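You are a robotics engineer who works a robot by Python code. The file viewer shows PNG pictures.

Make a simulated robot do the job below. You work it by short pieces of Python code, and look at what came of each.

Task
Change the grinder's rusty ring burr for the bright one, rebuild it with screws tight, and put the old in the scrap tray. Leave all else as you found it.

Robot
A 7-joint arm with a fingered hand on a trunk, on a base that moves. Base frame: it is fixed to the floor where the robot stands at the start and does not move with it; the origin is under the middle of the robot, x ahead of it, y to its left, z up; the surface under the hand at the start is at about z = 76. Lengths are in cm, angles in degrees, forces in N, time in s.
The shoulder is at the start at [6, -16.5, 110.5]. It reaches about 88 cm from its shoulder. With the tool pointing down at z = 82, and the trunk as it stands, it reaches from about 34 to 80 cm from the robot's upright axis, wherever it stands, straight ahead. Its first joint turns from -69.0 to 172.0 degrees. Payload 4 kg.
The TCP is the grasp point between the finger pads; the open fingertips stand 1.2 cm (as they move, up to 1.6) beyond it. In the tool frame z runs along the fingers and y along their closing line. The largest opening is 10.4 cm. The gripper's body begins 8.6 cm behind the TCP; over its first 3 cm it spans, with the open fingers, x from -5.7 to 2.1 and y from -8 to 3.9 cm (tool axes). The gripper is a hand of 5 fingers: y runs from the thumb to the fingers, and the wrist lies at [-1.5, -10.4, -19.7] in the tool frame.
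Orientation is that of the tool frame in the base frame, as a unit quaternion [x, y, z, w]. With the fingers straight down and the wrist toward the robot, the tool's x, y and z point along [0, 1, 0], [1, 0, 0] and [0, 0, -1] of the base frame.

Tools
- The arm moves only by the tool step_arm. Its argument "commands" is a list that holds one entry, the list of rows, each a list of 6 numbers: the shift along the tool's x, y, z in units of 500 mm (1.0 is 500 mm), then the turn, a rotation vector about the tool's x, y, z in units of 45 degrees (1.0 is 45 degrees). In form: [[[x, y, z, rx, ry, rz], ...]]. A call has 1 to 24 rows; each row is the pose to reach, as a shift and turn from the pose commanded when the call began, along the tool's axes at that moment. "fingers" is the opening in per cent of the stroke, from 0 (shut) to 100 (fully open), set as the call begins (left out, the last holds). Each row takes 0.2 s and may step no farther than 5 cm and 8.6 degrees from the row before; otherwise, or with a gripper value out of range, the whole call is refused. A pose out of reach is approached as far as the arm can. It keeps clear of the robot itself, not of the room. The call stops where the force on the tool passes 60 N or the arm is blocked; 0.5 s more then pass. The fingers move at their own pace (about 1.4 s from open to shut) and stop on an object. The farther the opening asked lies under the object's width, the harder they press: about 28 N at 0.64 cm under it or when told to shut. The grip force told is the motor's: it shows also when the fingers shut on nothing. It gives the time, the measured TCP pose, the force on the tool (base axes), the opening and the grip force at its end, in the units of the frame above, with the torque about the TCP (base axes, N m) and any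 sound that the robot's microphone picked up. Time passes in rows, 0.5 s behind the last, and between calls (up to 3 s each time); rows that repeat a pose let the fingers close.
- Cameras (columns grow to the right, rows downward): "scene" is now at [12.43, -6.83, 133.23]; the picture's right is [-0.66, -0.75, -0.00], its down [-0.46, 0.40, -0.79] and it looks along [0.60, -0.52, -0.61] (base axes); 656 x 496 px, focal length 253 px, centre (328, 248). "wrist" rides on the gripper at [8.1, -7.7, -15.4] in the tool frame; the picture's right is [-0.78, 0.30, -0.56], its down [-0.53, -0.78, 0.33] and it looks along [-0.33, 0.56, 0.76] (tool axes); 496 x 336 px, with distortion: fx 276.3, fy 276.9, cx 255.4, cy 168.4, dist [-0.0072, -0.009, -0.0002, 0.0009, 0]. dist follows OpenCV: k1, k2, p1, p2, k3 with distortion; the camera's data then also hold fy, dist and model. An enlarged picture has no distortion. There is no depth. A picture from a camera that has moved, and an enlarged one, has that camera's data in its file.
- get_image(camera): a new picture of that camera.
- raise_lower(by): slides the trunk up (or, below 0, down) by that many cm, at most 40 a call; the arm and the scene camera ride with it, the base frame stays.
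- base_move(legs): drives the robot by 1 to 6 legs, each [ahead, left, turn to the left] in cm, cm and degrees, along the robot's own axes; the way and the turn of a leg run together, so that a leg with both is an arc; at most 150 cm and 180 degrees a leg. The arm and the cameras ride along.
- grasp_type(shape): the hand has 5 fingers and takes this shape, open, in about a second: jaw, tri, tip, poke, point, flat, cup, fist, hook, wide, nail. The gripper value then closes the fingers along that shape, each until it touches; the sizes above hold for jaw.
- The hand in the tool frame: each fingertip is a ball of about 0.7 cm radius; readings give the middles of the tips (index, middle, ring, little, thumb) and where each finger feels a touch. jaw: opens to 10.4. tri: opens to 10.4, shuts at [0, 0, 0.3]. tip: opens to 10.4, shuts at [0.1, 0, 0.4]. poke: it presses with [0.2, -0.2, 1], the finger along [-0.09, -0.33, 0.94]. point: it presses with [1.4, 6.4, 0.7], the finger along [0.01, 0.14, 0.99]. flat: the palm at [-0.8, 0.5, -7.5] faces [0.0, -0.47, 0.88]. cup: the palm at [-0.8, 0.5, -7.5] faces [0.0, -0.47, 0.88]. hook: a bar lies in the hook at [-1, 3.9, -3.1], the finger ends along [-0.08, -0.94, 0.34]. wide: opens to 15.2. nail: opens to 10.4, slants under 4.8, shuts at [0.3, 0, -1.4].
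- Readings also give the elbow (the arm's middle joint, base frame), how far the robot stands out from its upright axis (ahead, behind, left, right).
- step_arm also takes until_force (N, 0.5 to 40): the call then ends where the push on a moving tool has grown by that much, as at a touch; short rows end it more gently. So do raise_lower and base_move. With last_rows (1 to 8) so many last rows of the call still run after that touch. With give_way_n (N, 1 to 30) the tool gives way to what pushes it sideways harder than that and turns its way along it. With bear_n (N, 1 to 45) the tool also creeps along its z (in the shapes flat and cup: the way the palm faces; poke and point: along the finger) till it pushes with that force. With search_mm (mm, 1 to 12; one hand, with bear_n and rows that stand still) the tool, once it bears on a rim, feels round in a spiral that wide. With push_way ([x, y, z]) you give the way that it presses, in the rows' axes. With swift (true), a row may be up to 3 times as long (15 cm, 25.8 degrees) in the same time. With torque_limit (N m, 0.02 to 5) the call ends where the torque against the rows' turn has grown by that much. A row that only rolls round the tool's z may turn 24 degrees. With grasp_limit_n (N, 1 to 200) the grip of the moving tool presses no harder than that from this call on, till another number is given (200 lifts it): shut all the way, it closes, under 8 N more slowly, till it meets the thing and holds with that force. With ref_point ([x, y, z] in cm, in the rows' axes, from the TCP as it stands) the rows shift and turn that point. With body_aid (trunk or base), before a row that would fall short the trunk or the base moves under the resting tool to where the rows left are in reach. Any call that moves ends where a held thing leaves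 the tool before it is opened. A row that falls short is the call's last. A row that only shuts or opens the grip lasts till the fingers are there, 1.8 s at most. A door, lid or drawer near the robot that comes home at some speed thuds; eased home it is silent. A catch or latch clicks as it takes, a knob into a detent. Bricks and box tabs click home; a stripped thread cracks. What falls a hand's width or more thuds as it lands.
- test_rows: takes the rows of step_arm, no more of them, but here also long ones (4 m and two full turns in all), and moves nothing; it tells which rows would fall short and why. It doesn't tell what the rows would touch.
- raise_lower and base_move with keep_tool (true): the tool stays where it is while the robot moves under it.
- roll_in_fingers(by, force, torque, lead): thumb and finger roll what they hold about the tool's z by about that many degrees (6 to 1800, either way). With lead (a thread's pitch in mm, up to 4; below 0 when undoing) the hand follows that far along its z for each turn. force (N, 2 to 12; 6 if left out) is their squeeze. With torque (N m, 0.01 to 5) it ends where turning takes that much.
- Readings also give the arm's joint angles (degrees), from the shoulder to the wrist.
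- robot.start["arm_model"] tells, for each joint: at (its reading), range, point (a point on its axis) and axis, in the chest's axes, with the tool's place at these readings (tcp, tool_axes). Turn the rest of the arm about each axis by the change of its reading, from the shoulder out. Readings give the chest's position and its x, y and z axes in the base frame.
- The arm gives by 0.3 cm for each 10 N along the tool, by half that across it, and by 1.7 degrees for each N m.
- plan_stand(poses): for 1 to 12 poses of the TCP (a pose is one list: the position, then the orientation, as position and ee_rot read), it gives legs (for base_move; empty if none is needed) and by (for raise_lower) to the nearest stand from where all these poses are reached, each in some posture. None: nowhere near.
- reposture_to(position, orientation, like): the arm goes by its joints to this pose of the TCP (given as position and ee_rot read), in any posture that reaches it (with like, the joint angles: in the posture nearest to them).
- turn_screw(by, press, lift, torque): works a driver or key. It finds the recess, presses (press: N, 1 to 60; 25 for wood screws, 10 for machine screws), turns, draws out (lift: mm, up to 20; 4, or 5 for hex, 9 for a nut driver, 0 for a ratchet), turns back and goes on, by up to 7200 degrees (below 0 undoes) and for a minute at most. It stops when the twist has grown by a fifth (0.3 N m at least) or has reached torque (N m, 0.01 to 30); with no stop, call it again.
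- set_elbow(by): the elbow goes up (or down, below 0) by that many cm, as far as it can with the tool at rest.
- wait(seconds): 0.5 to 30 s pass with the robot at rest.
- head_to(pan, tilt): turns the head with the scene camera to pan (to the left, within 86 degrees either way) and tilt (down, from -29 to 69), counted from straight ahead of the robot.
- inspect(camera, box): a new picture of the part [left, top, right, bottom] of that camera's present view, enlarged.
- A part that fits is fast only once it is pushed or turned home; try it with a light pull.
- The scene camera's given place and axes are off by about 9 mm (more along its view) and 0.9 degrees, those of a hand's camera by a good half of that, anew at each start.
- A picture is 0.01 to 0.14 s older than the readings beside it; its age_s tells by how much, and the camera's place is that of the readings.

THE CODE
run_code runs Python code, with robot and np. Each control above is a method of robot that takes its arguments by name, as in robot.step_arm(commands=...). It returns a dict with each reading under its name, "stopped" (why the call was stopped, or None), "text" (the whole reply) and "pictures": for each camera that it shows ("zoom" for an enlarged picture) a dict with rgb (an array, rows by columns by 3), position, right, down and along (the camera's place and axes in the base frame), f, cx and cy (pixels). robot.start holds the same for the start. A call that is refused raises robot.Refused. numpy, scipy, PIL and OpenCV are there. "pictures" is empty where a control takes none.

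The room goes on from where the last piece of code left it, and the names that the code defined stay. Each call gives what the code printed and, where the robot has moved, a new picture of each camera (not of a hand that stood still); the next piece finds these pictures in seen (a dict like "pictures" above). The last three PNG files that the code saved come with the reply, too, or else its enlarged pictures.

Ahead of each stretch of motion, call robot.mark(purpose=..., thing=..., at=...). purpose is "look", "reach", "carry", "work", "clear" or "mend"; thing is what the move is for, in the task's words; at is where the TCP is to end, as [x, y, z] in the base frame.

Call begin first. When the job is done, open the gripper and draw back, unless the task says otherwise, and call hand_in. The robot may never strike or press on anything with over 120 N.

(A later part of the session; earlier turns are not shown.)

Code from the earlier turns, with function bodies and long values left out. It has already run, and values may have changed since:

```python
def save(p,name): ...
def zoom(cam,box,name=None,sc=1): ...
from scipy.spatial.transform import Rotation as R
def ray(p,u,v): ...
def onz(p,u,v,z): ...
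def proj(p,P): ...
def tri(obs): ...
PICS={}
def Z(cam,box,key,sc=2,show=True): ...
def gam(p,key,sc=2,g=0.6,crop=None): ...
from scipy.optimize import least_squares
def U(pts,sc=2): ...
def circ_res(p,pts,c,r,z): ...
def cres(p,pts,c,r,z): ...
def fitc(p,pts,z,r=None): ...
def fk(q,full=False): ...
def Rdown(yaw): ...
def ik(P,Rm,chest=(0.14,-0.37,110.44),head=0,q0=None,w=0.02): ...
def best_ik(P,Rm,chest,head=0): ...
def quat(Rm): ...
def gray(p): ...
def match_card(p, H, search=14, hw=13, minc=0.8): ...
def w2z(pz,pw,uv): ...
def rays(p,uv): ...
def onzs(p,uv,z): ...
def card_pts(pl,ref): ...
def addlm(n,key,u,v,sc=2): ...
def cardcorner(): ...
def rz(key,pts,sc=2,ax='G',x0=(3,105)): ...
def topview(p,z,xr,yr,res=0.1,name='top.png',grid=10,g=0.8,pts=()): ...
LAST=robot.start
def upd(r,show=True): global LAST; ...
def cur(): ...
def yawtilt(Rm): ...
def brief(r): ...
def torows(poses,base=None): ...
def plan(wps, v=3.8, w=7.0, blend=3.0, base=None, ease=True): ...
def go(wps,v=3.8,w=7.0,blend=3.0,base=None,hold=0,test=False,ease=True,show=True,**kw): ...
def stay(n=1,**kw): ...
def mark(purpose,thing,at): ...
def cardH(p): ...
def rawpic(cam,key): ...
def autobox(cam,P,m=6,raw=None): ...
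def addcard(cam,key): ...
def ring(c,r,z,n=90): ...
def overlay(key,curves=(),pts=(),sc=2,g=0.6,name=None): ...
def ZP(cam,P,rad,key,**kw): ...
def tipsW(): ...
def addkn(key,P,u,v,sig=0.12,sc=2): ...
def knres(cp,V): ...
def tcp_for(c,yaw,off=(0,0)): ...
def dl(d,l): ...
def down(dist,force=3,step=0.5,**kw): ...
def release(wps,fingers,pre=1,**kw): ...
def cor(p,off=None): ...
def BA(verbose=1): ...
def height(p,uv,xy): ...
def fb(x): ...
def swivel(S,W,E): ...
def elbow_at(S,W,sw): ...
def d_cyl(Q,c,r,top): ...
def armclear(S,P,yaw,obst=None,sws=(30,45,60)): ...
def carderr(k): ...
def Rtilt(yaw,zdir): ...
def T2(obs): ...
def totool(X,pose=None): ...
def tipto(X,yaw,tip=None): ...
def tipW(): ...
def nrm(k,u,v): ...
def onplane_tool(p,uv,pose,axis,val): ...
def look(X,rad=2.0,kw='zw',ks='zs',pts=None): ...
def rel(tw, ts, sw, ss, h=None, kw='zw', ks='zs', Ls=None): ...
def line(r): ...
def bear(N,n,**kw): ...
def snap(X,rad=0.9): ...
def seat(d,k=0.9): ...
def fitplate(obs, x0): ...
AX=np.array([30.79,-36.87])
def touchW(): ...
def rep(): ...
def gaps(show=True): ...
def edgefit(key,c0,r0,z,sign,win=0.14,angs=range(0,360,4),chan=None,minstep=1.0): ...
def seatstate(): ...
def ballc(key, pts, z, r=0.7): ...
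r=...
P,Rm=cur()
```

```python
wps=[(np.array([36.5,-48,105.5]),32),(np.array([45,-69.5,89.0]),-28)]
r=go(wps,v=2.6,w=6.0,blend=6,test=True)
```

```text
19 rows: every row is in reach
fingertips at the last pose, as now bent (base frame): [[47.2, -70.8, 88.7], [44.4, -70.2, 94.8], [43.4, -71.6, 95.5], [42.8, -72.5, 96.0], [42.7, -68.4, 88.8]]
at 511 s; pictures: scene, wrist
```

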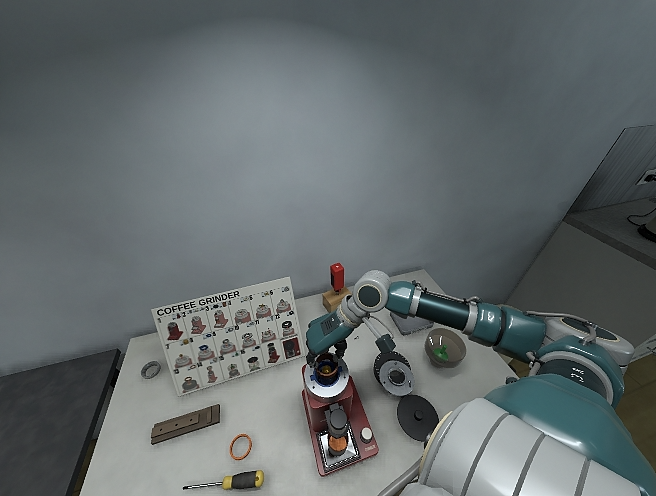

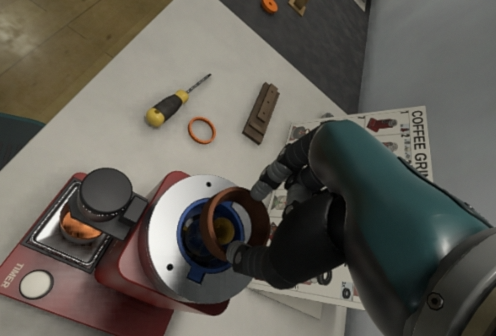

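```python
mark('carry','rusty ring burr',[45,-69.5,78.7])
r=go(wps,v=2.6,w=6.0,blend=6)
print(LAST.get('touch'))
P,Rm=cur()
ZP('scene',np.array([45,-69.5,80]),16.0,'a1')
overlay('a1',curves=[ring(np.array([45,-69.5]),2.75,76)])
```

```text
t 511.8 P [32.78, -40.73, 105.63] yaw/tilt (np.float64(54.98), array([0.29, 0.15])) F [-0.3, -0.2, 0.4] T [0.01, 0.02, 0.0] w 2.89 ff 0.1 stop stopped in row 5: the held thing left the tool; the commanded pose is now the measured one
   tips [[-0.01, 2.2, 0.45], [-0.84, -0.42, -4.8], [-2.48, -0.63, -5.6], [-3.57, -0.83, -6.2], [-0.03, -2.28, 0.37]] q [-25.5, 63.7, 13.1, 117.1, 86.9, -59.2, -43.5] elb [-2.89, -57.97, 127.25] chest [-4.5, -11.5, 141.33]
    {"joints allow a turn about the tool's z of": [160.0, -170.0], 'stopped in row 5': 'the held thing left the tool; the commanded pose is now the measured one'}
None
at 512 s; pictures: scene, wrist, a1.png
```

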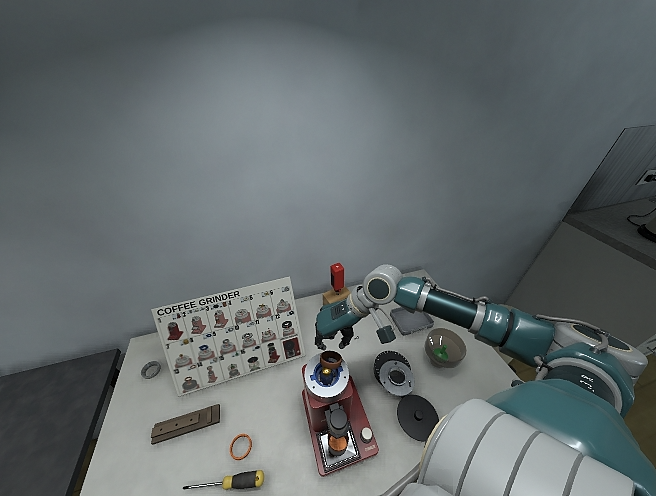

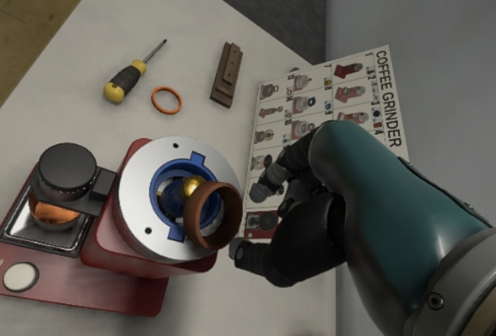

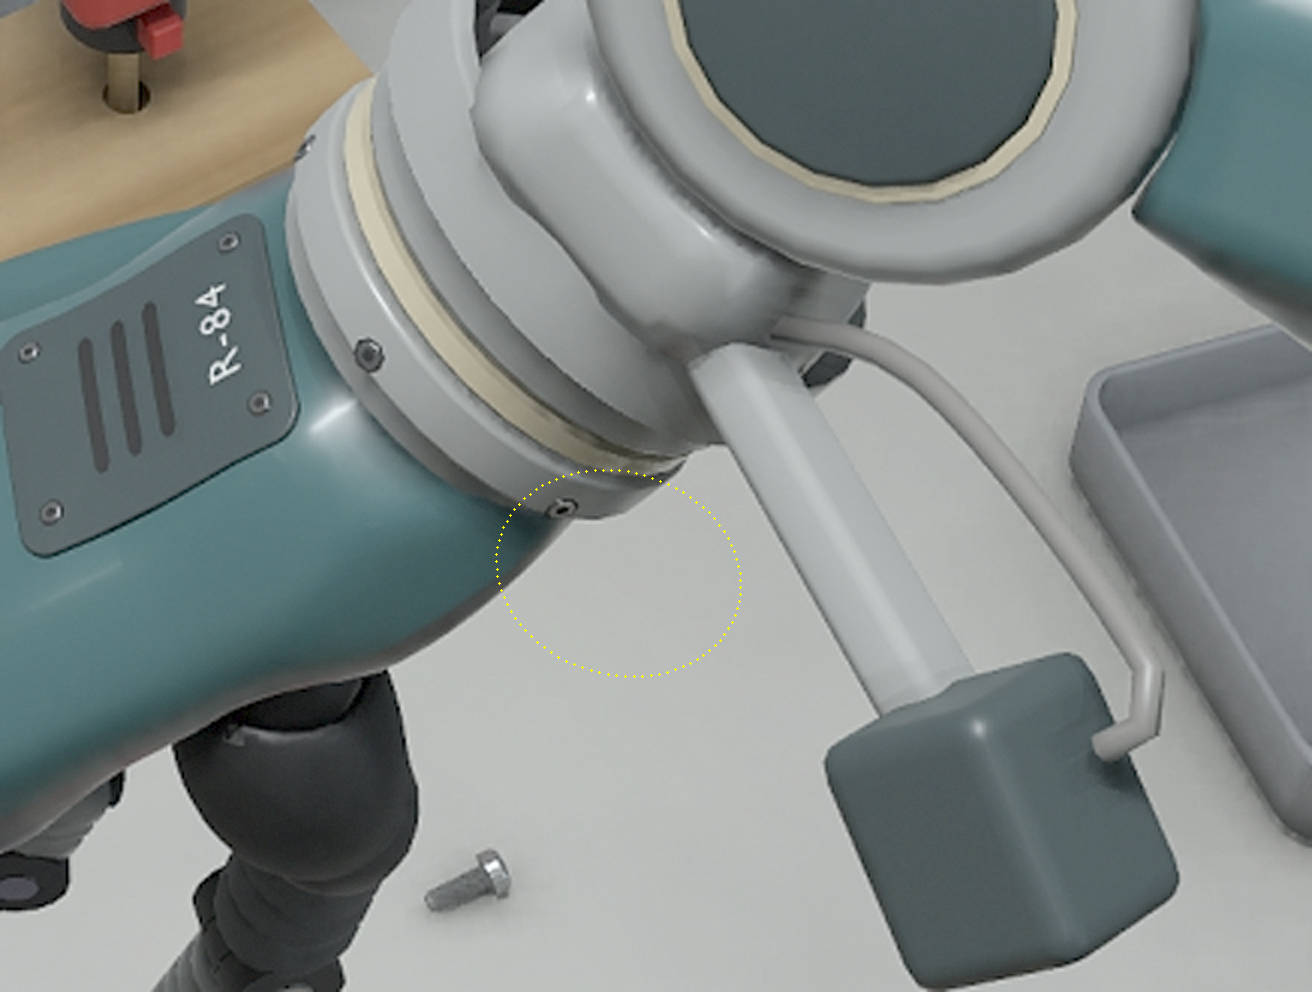

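```python
ZP('scene',np.array([33,-38.5,101]),6.5,'a1')
ZP('wrist',np.array([33,-38.5,101]),6.5,'a2')
overlay('a1');overlay('a2')
```

```text
at 512 s; pictures: a1.png, a2.png
```

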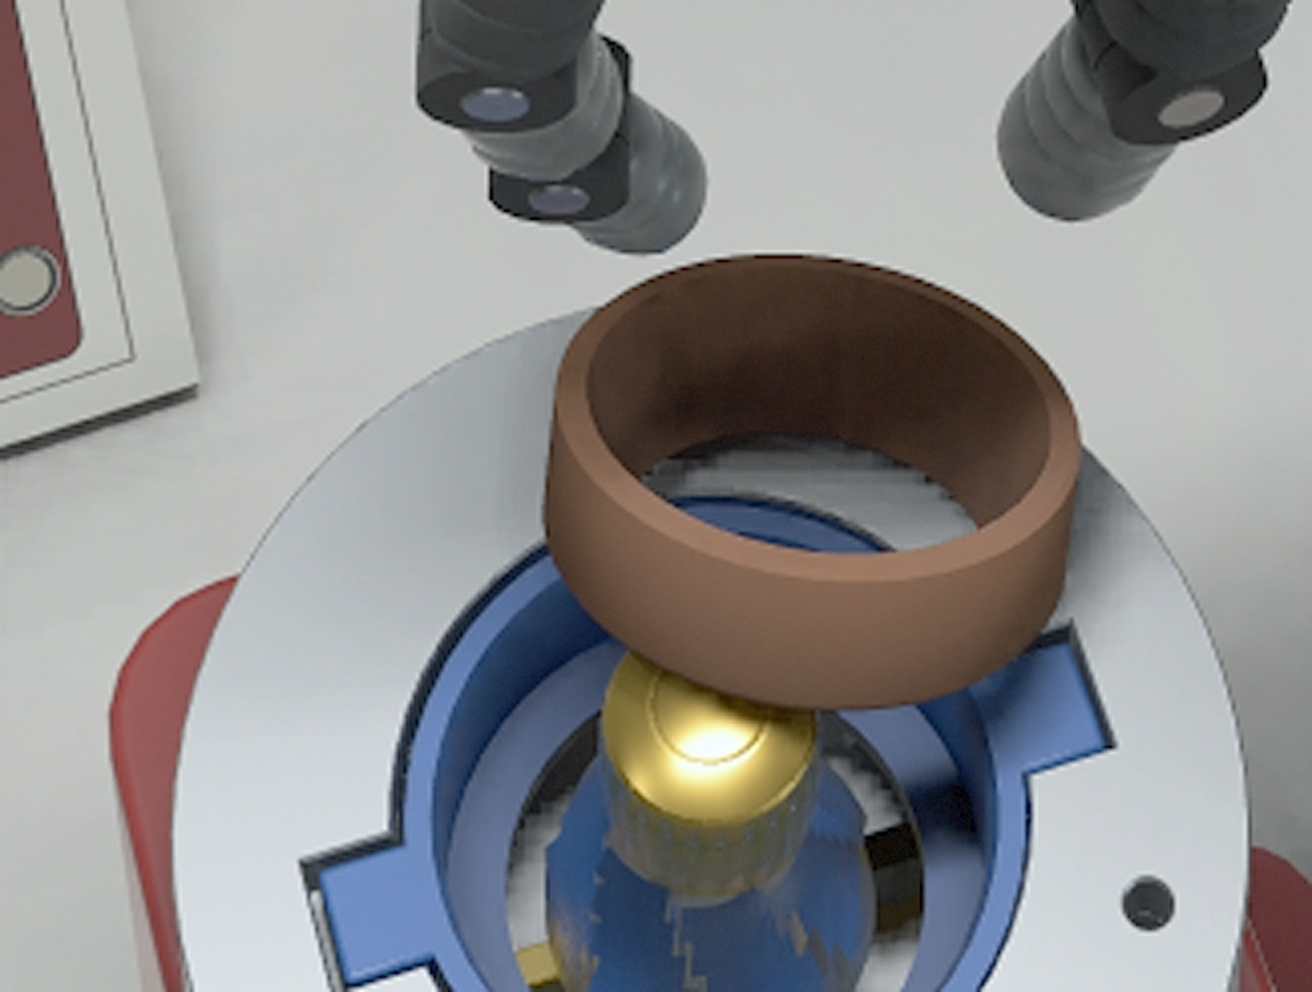

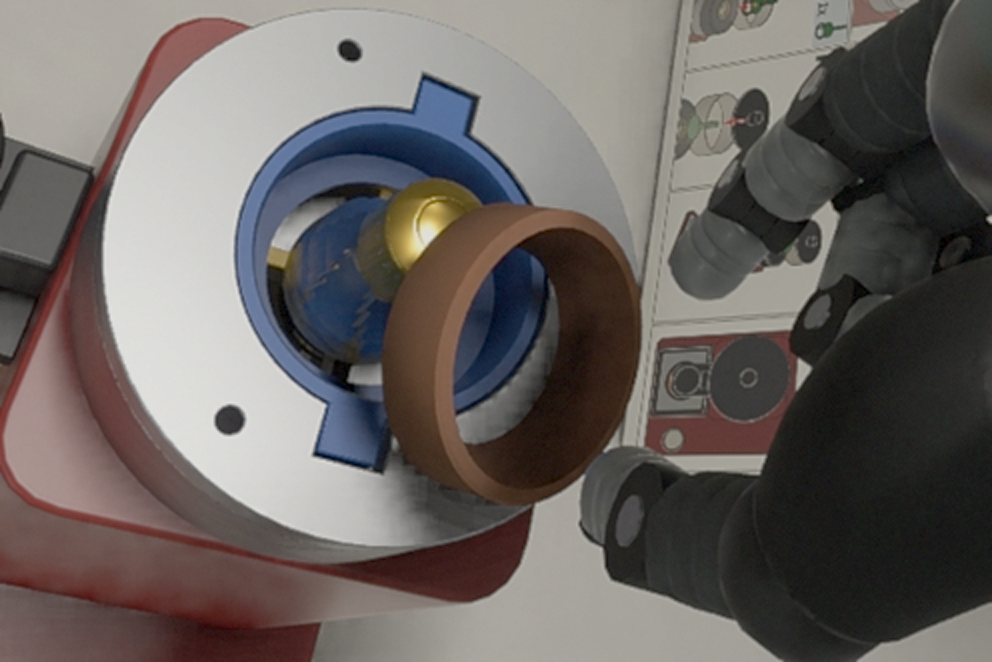

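```python
def circ3(c,n,r,m=120):
    n=np.array(n,float);n/=np.linalg.norm(n);a=np.cross(n,[0,1,0.]);a/=np.linalg.norm(a);b=np.cross(n,a)
    th=np.linspace(0,2*np.pi,m,endpoint=False);return c+r*(np.cos(th)[:,None]*a+np.sin(th)[:,None]*b)
def fitring(obs,r,x0):
    def res(x):
        c=x[:3];n=np.array([x[3],x[4],1.]);n/=np.linalg.norm(n);out=[]
        for key,pts in obs:
            o,d=rays(cor(PICS[key]),U(pts));t=((c-o)@n)/(d@n);Q=o+d*t[:,None]
            out+=list(np.linalg.norm(Q-c,axis=1)-r)
        return out
    s=least_squares(res,x0);n=np.array([s.x[3],s.x[4],1.]);return s.x[:3],n/np.linalg.norm(n),np.std(s.fun)
obs=[('a1',[(586,372),(600,425),(650,490),(740,537),(845,553),(950,543),(1020,502),(1049,440),(1020,368),(930,298),(780,266),(680,278),(610,320)]),
     ('a2',[(455,390),(466,320),(505,255),(570,227),(615,255),(636,330),(620,405),(575,462),(520,485),(470,455)])]
bcn,bn,e=fitring(obs,2.44,[33,-39,102,0.2,-0.2]);print(bcn,bn,e,np.degrees(np.arccos(bn[2])),np.degrees(np.arctan2(bn[1],bn[0])))
for k in('a1','a2'): overlay(k,curves=[circ3(bcn,bn,2.44),circ3(bcn-1.5*bn,bn,2.75)])
print(circ3(bcn-1.5*bn,bn,2.75)[:,2].min())
```

```text
[ 32.25 -39.61 102.25] [ 0.29 -0.4   0.87] 0.05191419224255425 29.339876074246856 -54.25441034643715
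99.59387096211131
at 512 s; pictures: a1.png, a2.png
```

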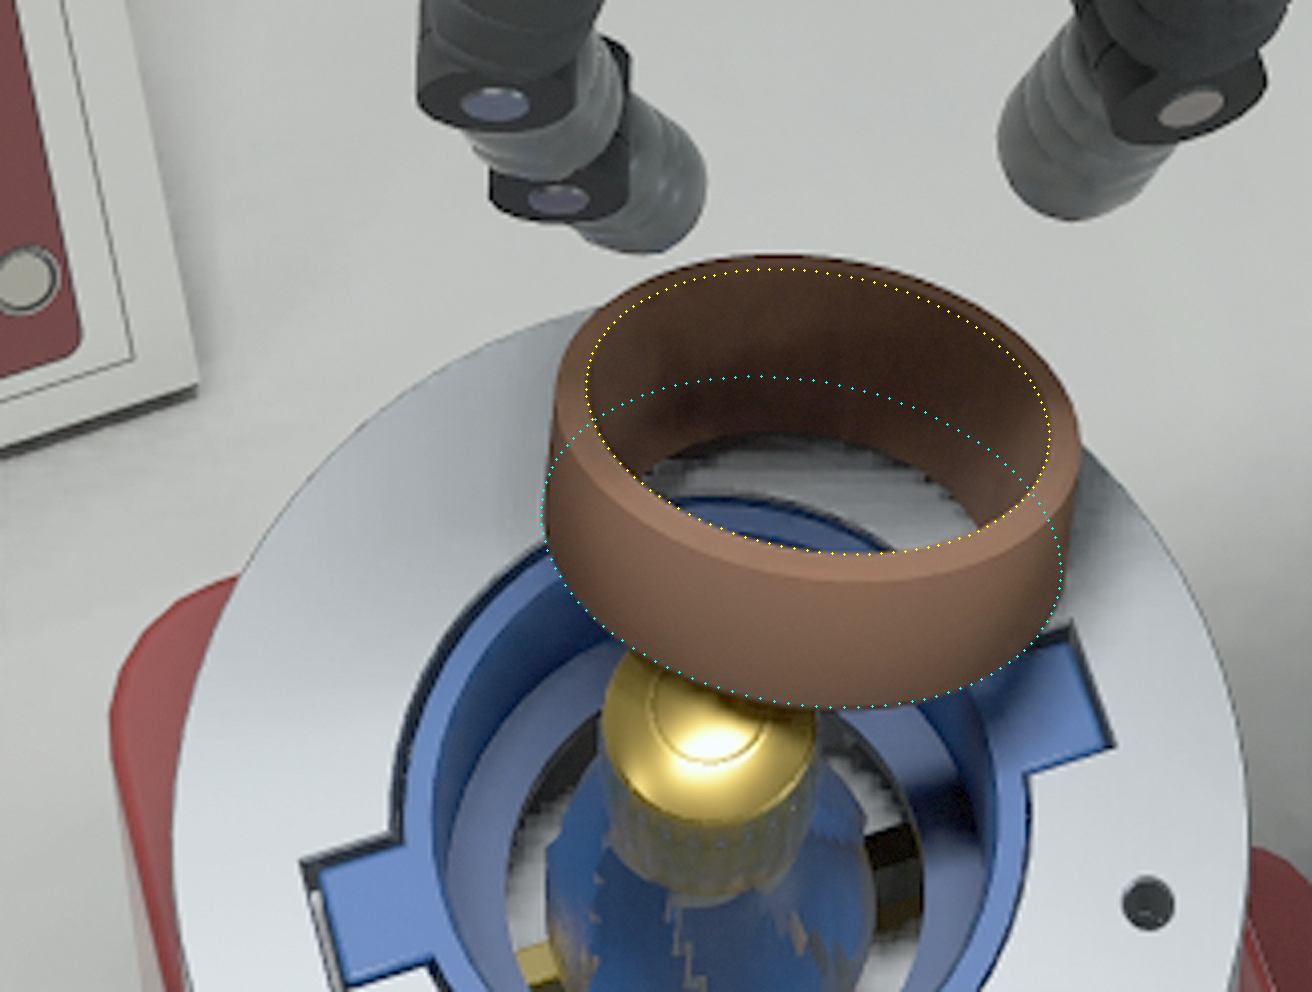

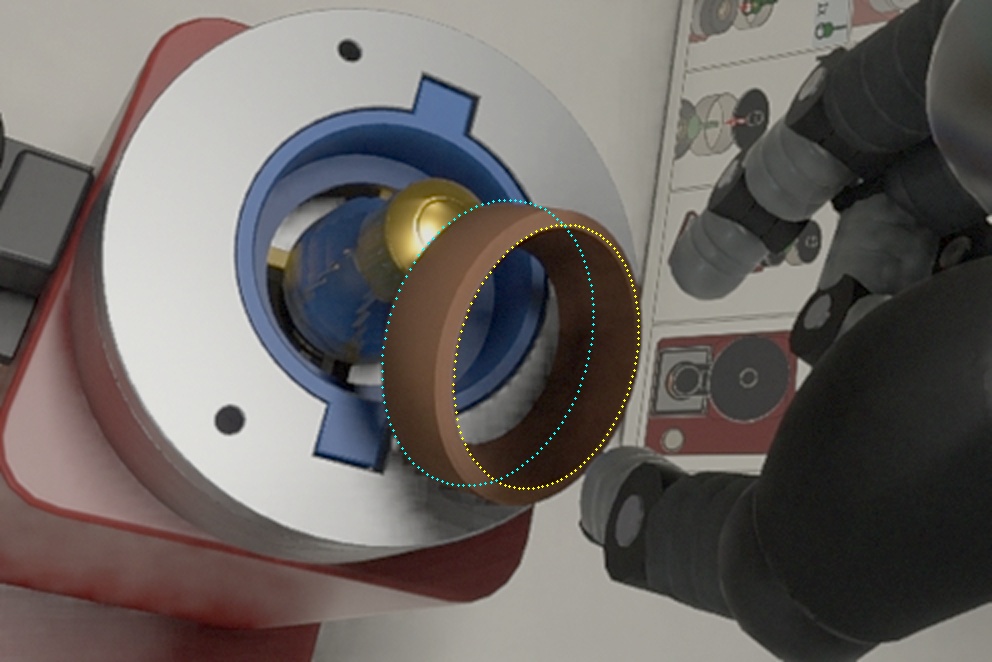

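```python
yw=np.degrees(np.arctan2(bn[1],bn[0]))+90
Rb=Rtilt(yw,-bn)
mark('mend','rusty ring burr',list(bcn-0.35*bn))
r=upd(robot.grasp_type(shape='tri'),False);print(LAST['fingertips'],LAST['gripper_width'])
wps=[(bcn+2.6*bn+Rb[:,0]*0.15,Rb),(bcn-0.35*bn+Rb[:,0]*0.15,Rb)]
r=go(wps,v=2.0,w=7,blend=1,test=True)
```

```text
[[0.81, 5.45, 0.37], [-0.89, 5.68, 0.39], [-2.51, -0.66, -5.45], [-3.57, -0.83, -6.2], [-0.04, -5.81, 0.17]] 9.61
8 rows: every row is in reach
fingertips at the last pose, as now bent (base frame): [[36.3, -35.1, 102.2], [37.1, -36.3, 101.3], [34.2, -43.5, 105.7], [34.9, -44.6, 105.9], [27.2, -42.5, 101.9]]
at 513 s; pictures: scene, wrist
```

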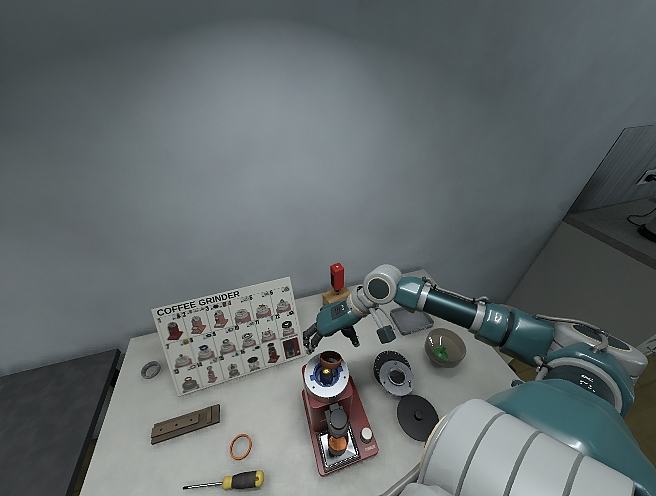

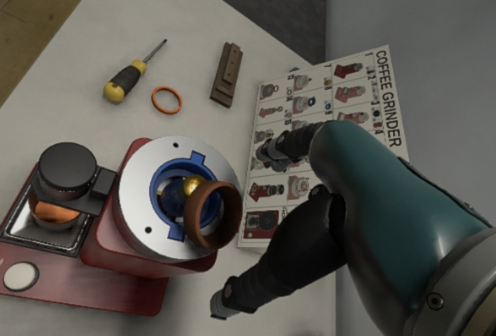

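```python
o=Rb[:,0]*0.04+Rb[:,1]*0.05
wps=[(bcn+2.6*bn+o,Rb),(bcn-0.35*bn+o,Rb)]
r=go(wps,v=2.0,w=7,blend=1,fingers=70,until_force=6)
T=tipsW()[[0,1,4]];d=T-bcn;print((d@bn).round(2),np.linalg.norm(d-np.outer(d@bn,bn),axis=1).round(2))
ZP('scene',bcn,6.5,'a1')
ZP('wrist',bcn,6.5,'a2')
for k in('a1','a2'): overlay(k,curves=[circ3(bcn,bn,2.44)])
```

```text
t 515.8 P [32.06, -39.45, 102.12] yaw/tilt (np.float64(35.69), array([-15.87,  21.89])) F [0.6, -0.4, 0.0] T [0.0, 0.05, 0.0] w 7.52 ff 0.1 stop None
   tips [[0.75, 4.39, 0.34], [-0.97, 4.33, 0.39], [-2.51, -0.66, -5.45], [-3.65, -0.81, -6.04], [0.01, -4.33, 0.29]] q [-17.3, 58.6, 4.2, 102.4, 100.1, -63.4, -30.8] elb [-1.81, -56.7, 123.7] chest [-4.51, -11.54, 141.33]
    {"joints allow a turn about the tool's z of": [180.0, -150.0]}
[-0.59 -0.61 -0.51] [4.42 4.34 4.4 ]
at 516 s; pictures: scene, wrist, a1.png, a2.png
```

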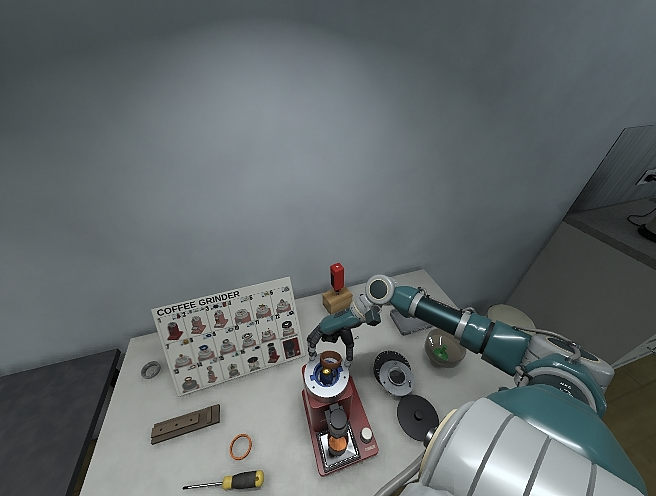

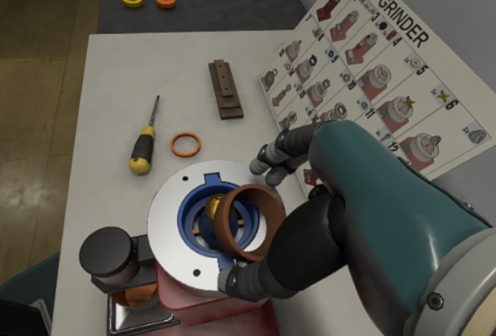

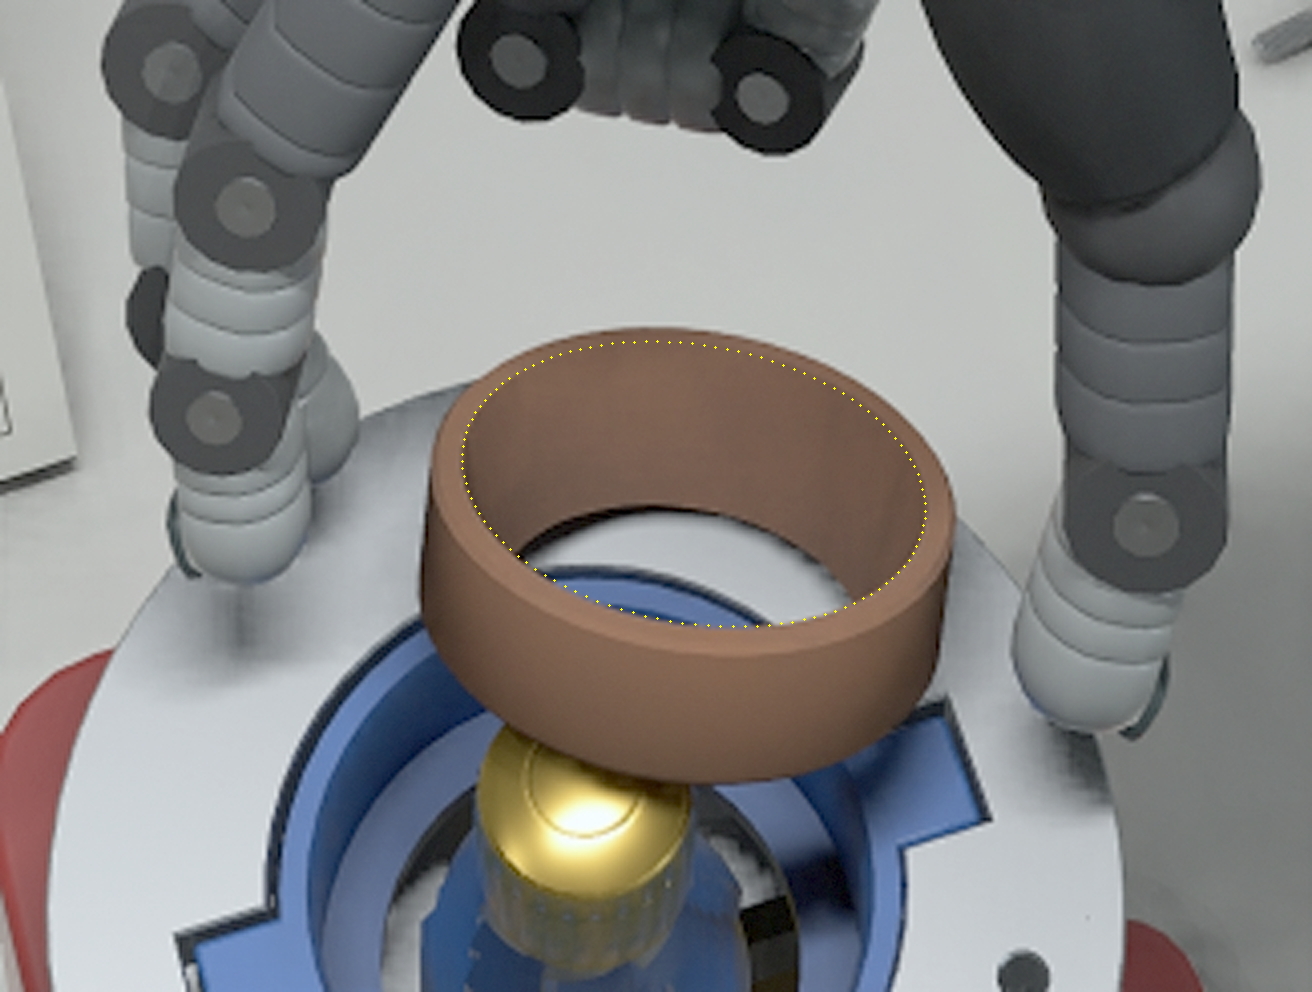

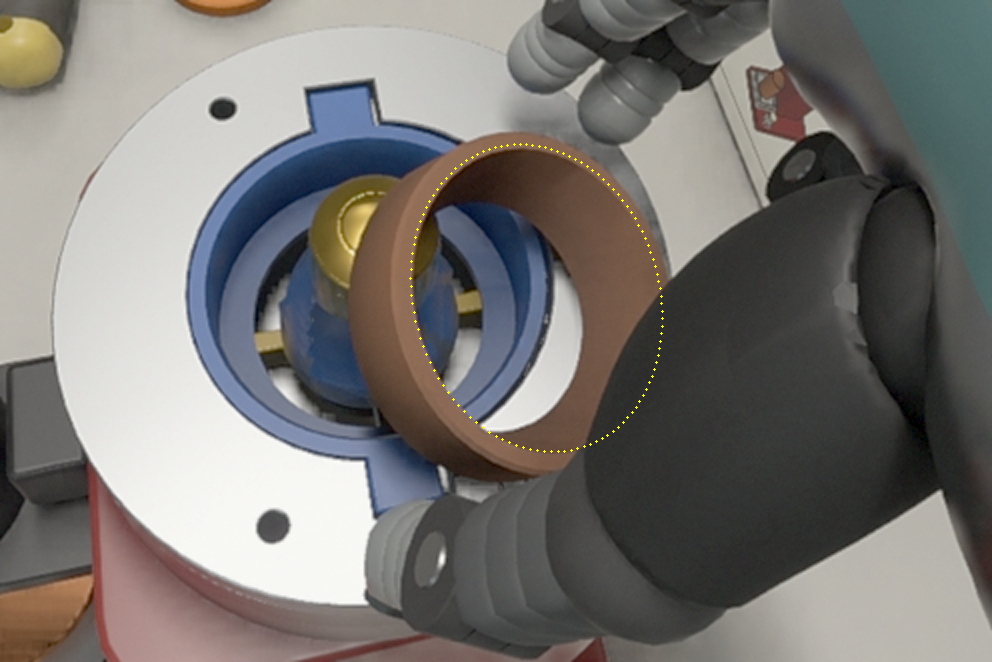

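```python
P,Rm=cur()
mark('mend','rusty ring burr',list(P-0.2*bn))
r=upd(robot.step_arm(commands=[torows([(P-0.2*bn,Rm)]*4)],fingers=35,grasp_limit_n=10))
print(LAST.get('touch'))
ZP('scene',bcn,6.5,'a1');overlay('a1',curves=[circ3(bcn,bn,2.44)])
```

```text
t 517.1 P [32.12, -39.16, 101.84] yaw/tilt (np.float64(35.69), array([-15.87,  21.89])) F [-0.8, 0.7, 0.1] T [-0.02, -0.01, -0.02] w 4.82 ff 9.9 stop None
   tips [[0.97, 2.98, 0.45], [-0.93, 3.06, 0.41], [-2.49, -0.74, -5.91], [-3.58, -0.79, -6.49], [0.04, -3.28, 0.2]] q [-17.1, 58.4, 3.9, 102.4, 99.8, -63.2, -30.8] elb [-1.93, -56.38, 124.08] chest [-4.49, -11.56, 141.33]
    {'mean force': [0.06, -0.02, -0.08], 'touch': [[0.55, 2.53, 0.38], [-0.81, 2.62, 0.39], None, None, [-0.04, -2.75, 0.39]], "joints allow a turn about the tool's z of": [180.0, -150.0]}
[[0.55, 2.53, 0.38], [-0.81, 2.62, 0.39], None, None, [-0.04, -2.75, 0.39]]
at 517 s; pictures: scene, wrist, a1.png
```

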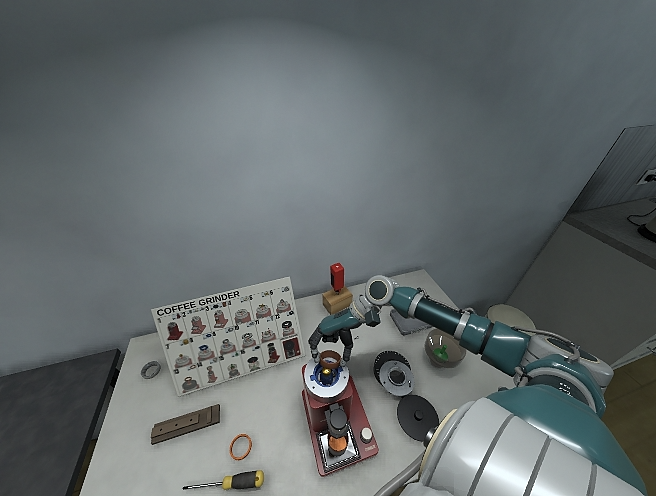

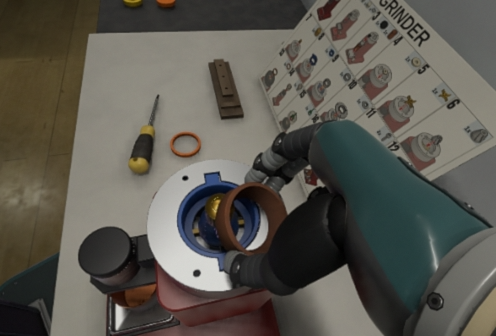

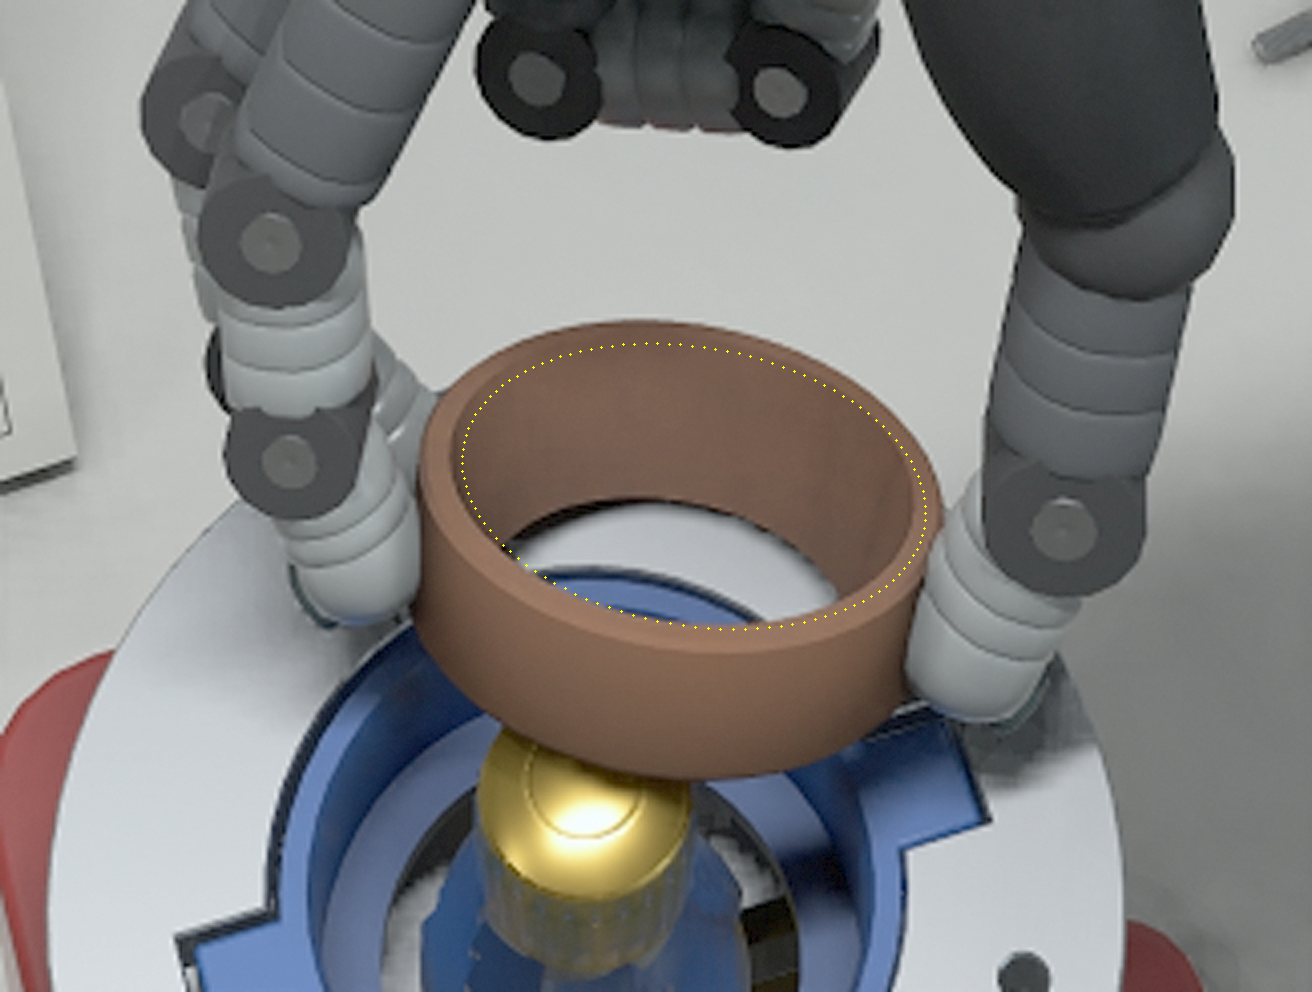

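```python
P,Rm=cur()
mark('carry','rusty ring burr',[45,-69.5,77.2])
wps=[(P+[0.3,-0.5,3.5],Rm),(np.array([37.5,-50,104.0]),Rtilt(15,-bn*0.5+np.array([0,0,-0.5]))),(np.array([45,-69.5,88.0]),-28)]
r=go(wps,v=3.4,w=7,blend=4)
print(LAST.get('touch'))
if not r['stopped']:
    r=upd(robot.raise_lower(by=-9.3),False);line(r)
    P,Rm=cur()
    ZP('wrist',P,6.5,'a2');overlay('a2',curves=[ring(P[:2],2.44,P[2]+0.45)])
```

```text
t 521.2 P [44.8, -69.65, 88.04] yaw/tilt (np.float64(-28.15), array([-0.04, -0.16])) F [-0.2, -0.1, -0.6] T [-0.01, 0.0, -0.01] w 4.66 ff 9.7 stop None
   tips [[0.95, 2.86, 0.4], [-0.73, 3.0, 0.35], [-2.53, -0.57, -6.57], [-3.66, -0.56, -7.03], [0.04, -3.28, 0.2]] q [10.5, 48.0, -7.1, 54.5, 45.5, -35.0, 9.4] elb [7.93, -52.46, 119.22] chest [-4.38, -11.64, 141.14]
    {'touch': [[0.59, 2.4, 0.5], [-0.83, 2.63, 0.37], None, None, [-0.02, -2.76, 0.33]], "joints allow a turn about the tool's z of": [90.0, -10.0]}
[[0.59, 2.4, 0.5], [-0.83, 2.63, 0.37], None, None, [-0.02, -2.76, 0.33]]
  t 522.9 P [45.0, -69.79, 78.92] F [0.3, -1.4, -1.5] mean None T [0.01, -0.02, 0.0] None None
at 523 s; pictures: scene, wrist, a2.png
```

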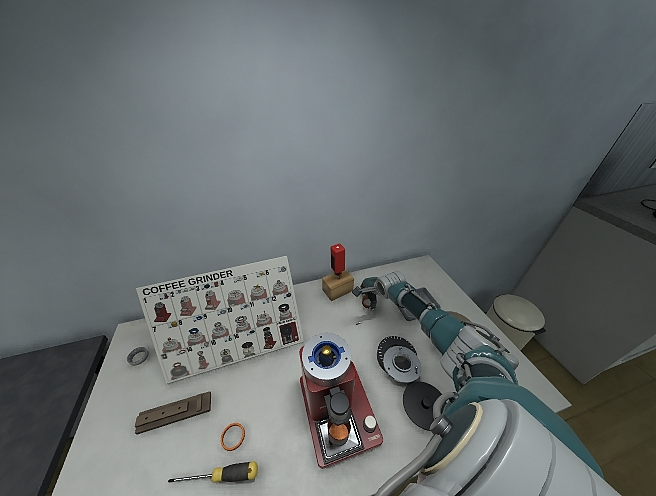

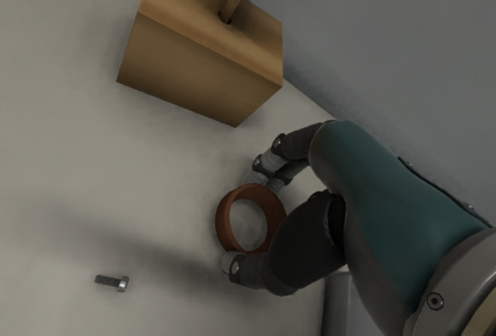

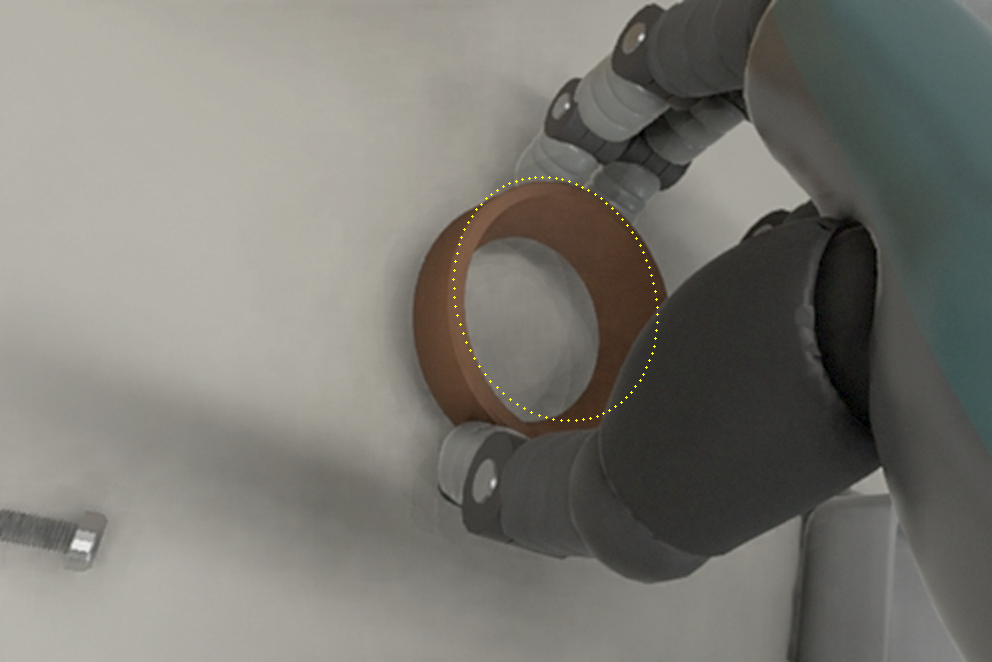

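```python
r=down(2.1,force=3,step=0.55)
OLD=cur()[0].copy();print(OLD)
ZP('scene',np.array([78.95,1.72,76.8]),5,'a1');overlay('a1',curves=[ring([78.95,1.72],2.76,77.5),ring([78.95,1.72],2.76,76)])
def pose(P,yaw):
    Rm=Rdown(yaw) if np.isscalar(yaw) else yaw
    return list(map(float,P))+list(map(float,R.from_matrix(Rm).as_quat()))
for y in (0,20,40):
    print(y,robot.plan_stand(poses=[pose([78.95,1.72,77.2],y),pose([78.95,1.72,86],y)])['text'])
```

```text
t 524.5 P [44.91, -69.67, 77.17] yaw/tilt (np.float64(-28.15), array([-0.08, -0.31])) F [0.3, 0.1, -0.8] T [-0.01, -0.02, -0.01] w 4.64 ff 10.0 stop stopped in row 4: the force on the tool changed by as much as was asked; the commanded pose now lies on the row's line, as far along as the tool got
   tips [[0.96, 2.82, 0.43], [-0.73, 3.0, 0.35], [-2.63, -0.5, -6.48], [-3.66, -0.56, -7.03], [-0.05, -3.44, 0.31]] q [12.2, 46.6, -8.1, 50.4, 46.6, -32.7, 6.7] elb [8.39, -51.75, 109.38] chest [-4.39, -11.56, 132.12]
    {'touch': [[0.61, 2.42, 0.36], [-0.82, 2.48, 0.32], None, None, [-0.06, -2.77, 0.4]], "joints allow a turn about the tool's z of": [80.0, 0.0], 'stopped in row 4': "the force on the tool changed by as much as was asked; the commanded pose now lies on the row's line, as far along as the tool got"}
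[ 44.91 -69.67  77.17]
0 legs: [[22.5, 15.0, 0.0]]
by: -10.0
20 legs: [[22.5, 15.0, 0.0]]
by: -10.0
40 legs: [[22.5, 7.5, 0.0]]
by: -20.0
at 524 s; pictures: scene, wrist, a1.png
```

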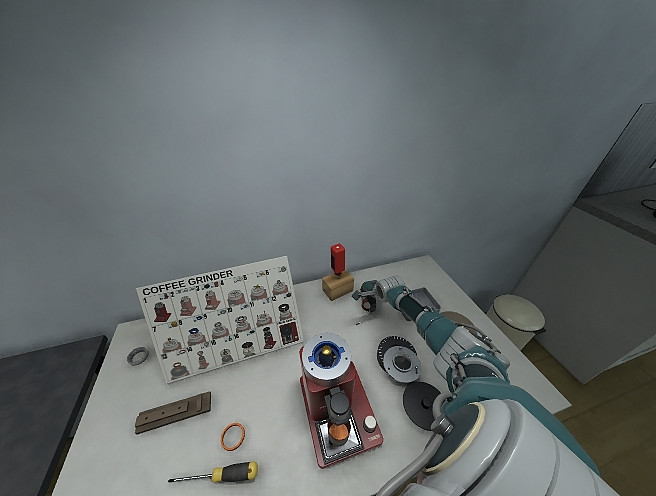

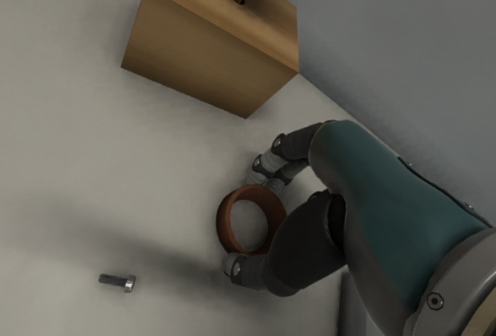

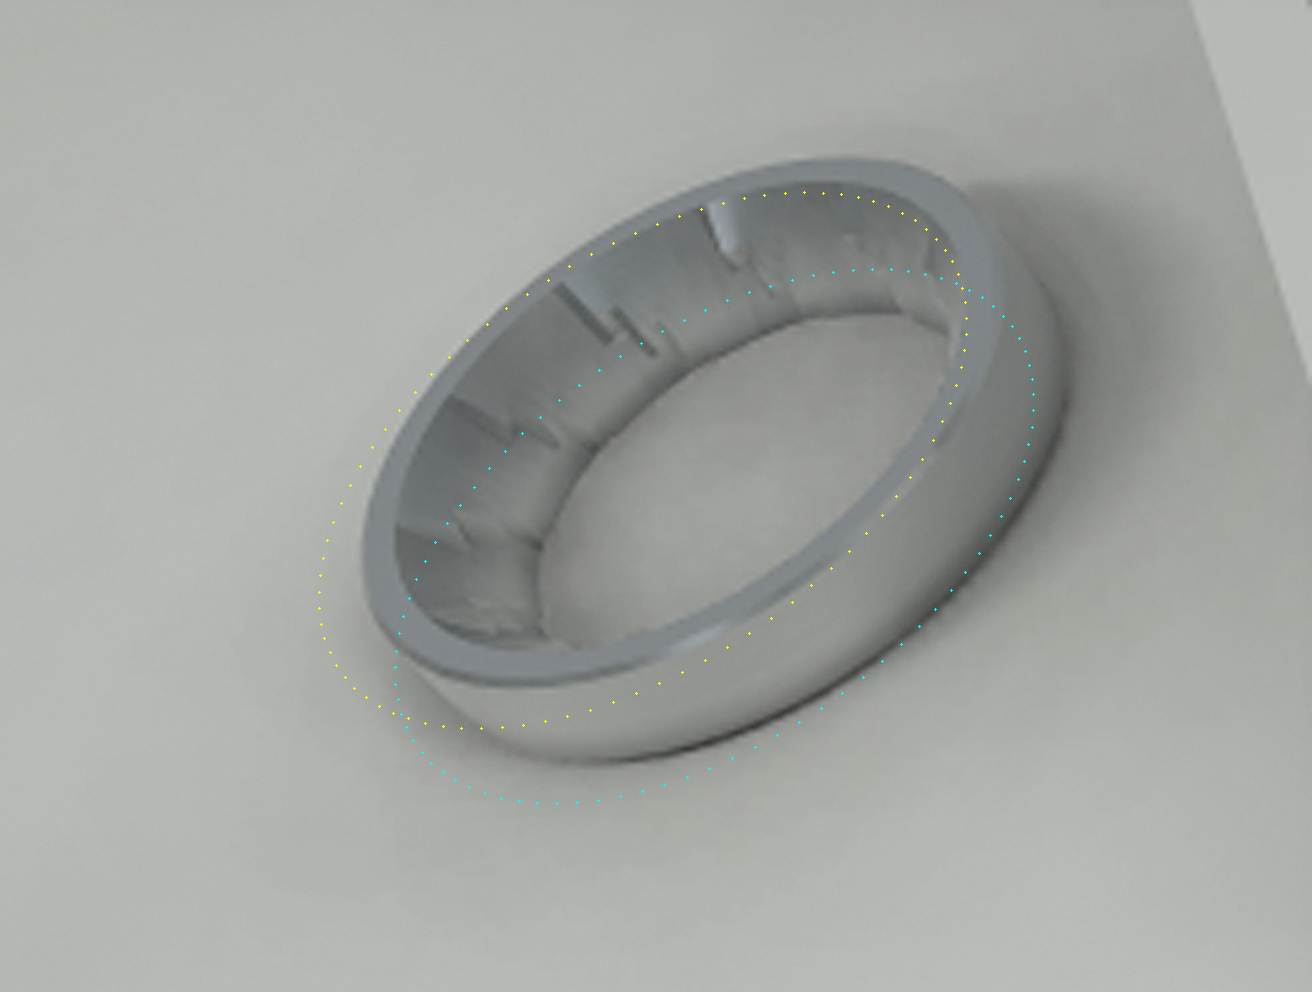

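```python
PICS['s']=dict(seen['scene']);PICS['s']['cam']='scene'
topview(cor(PICS['s']),76,(-10,110),(-110,50),res=0.13,name='top.png')
b=edgefit('a1',[79.3,1.4],2.44,77.5,-1,win=0.25);print(b)
p=cor(PICS['a1']);print(fitc(p,U([(363,560),(385,640),(480,685),(600,672),(760,595),(900,480),(985,350),(1000,270),(950,185),(850,158),(700,190),(550,270),(420,400)]),77.5))
for y in (-15,-25,-35):
    print(y,robot.plan_stand(poses=[pose([79.2,1.5,77.2],y),pose([79.2,1.5,84],y),pose([68,8,88],y)])['text'])
print([k for k in PICS])
```

```text
(array([79.28,  1.41,  2.52]), 88, np.float64(0.09639339109941747))
(array([79.19,  1.37,  2.71]), np.float64(0.044498851556929335))
-15 legs: [[22.5, 7.5, 0.0]]
by: -20.0
-25 legs: [[22.5, 7.5, 0.0]]
by: -20.0
-35 legs: [[22.5, 15.0, 0.0]]
by: -20.0
['s0_lid', 's0_col', 'w0_lid', 'c1', 'c2', 'c3', 'ref', 'w0_card', 's0_rack', 'w0_rack', 'S0', 'W0', '_tmp', 'w1_card', 's1_card', 'w1_lid', 'w1_rack', 's1_tips', 'z', 's2_card', 's3_drv', 's3_hop', 'w3_tray', 's4_hop', 'w4_card', 'w4_hop', 's4_rack', 'z2', 'hop_up_s', 'hop_up_w', 's5_col', 'hop_mid_s', 'hop_mid_w', 's6_hop', 'w6_hop', 'w7_hop', 's7_hop', 'w8_card', 'w8_col', 's9_pl', 's0_drv', 's9_burr', 's9_bar', 's10_col', 's10_card', 's11_card', 's11_pl', 'w11_drv', 's11_drv', 'w12_drv', 's12_drv', 'w13_pre', 'w13', 's13', 'w14', 's14', 's14_card', 'w15', 's15', 'w15_card', 'w16', 's16', 'zw', 'zs', 's17', 'w17', '_s', 's18', 'w19', 's19', 'w20', 's20', 's20c', 's1', 's2', 'w2', 's3', 'w3', 'w1', 'wt', 'zw2', 'zw_a', 'zs_a', 'tb', 'zg', 'zg0', 'zg1', 'pk_s', 'pk_w', 'zs2', 'zw3', 'zt', 'zi', 'a1', 'a2', 's']
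at 524 s; pictures: scene, wrist, top.png
```

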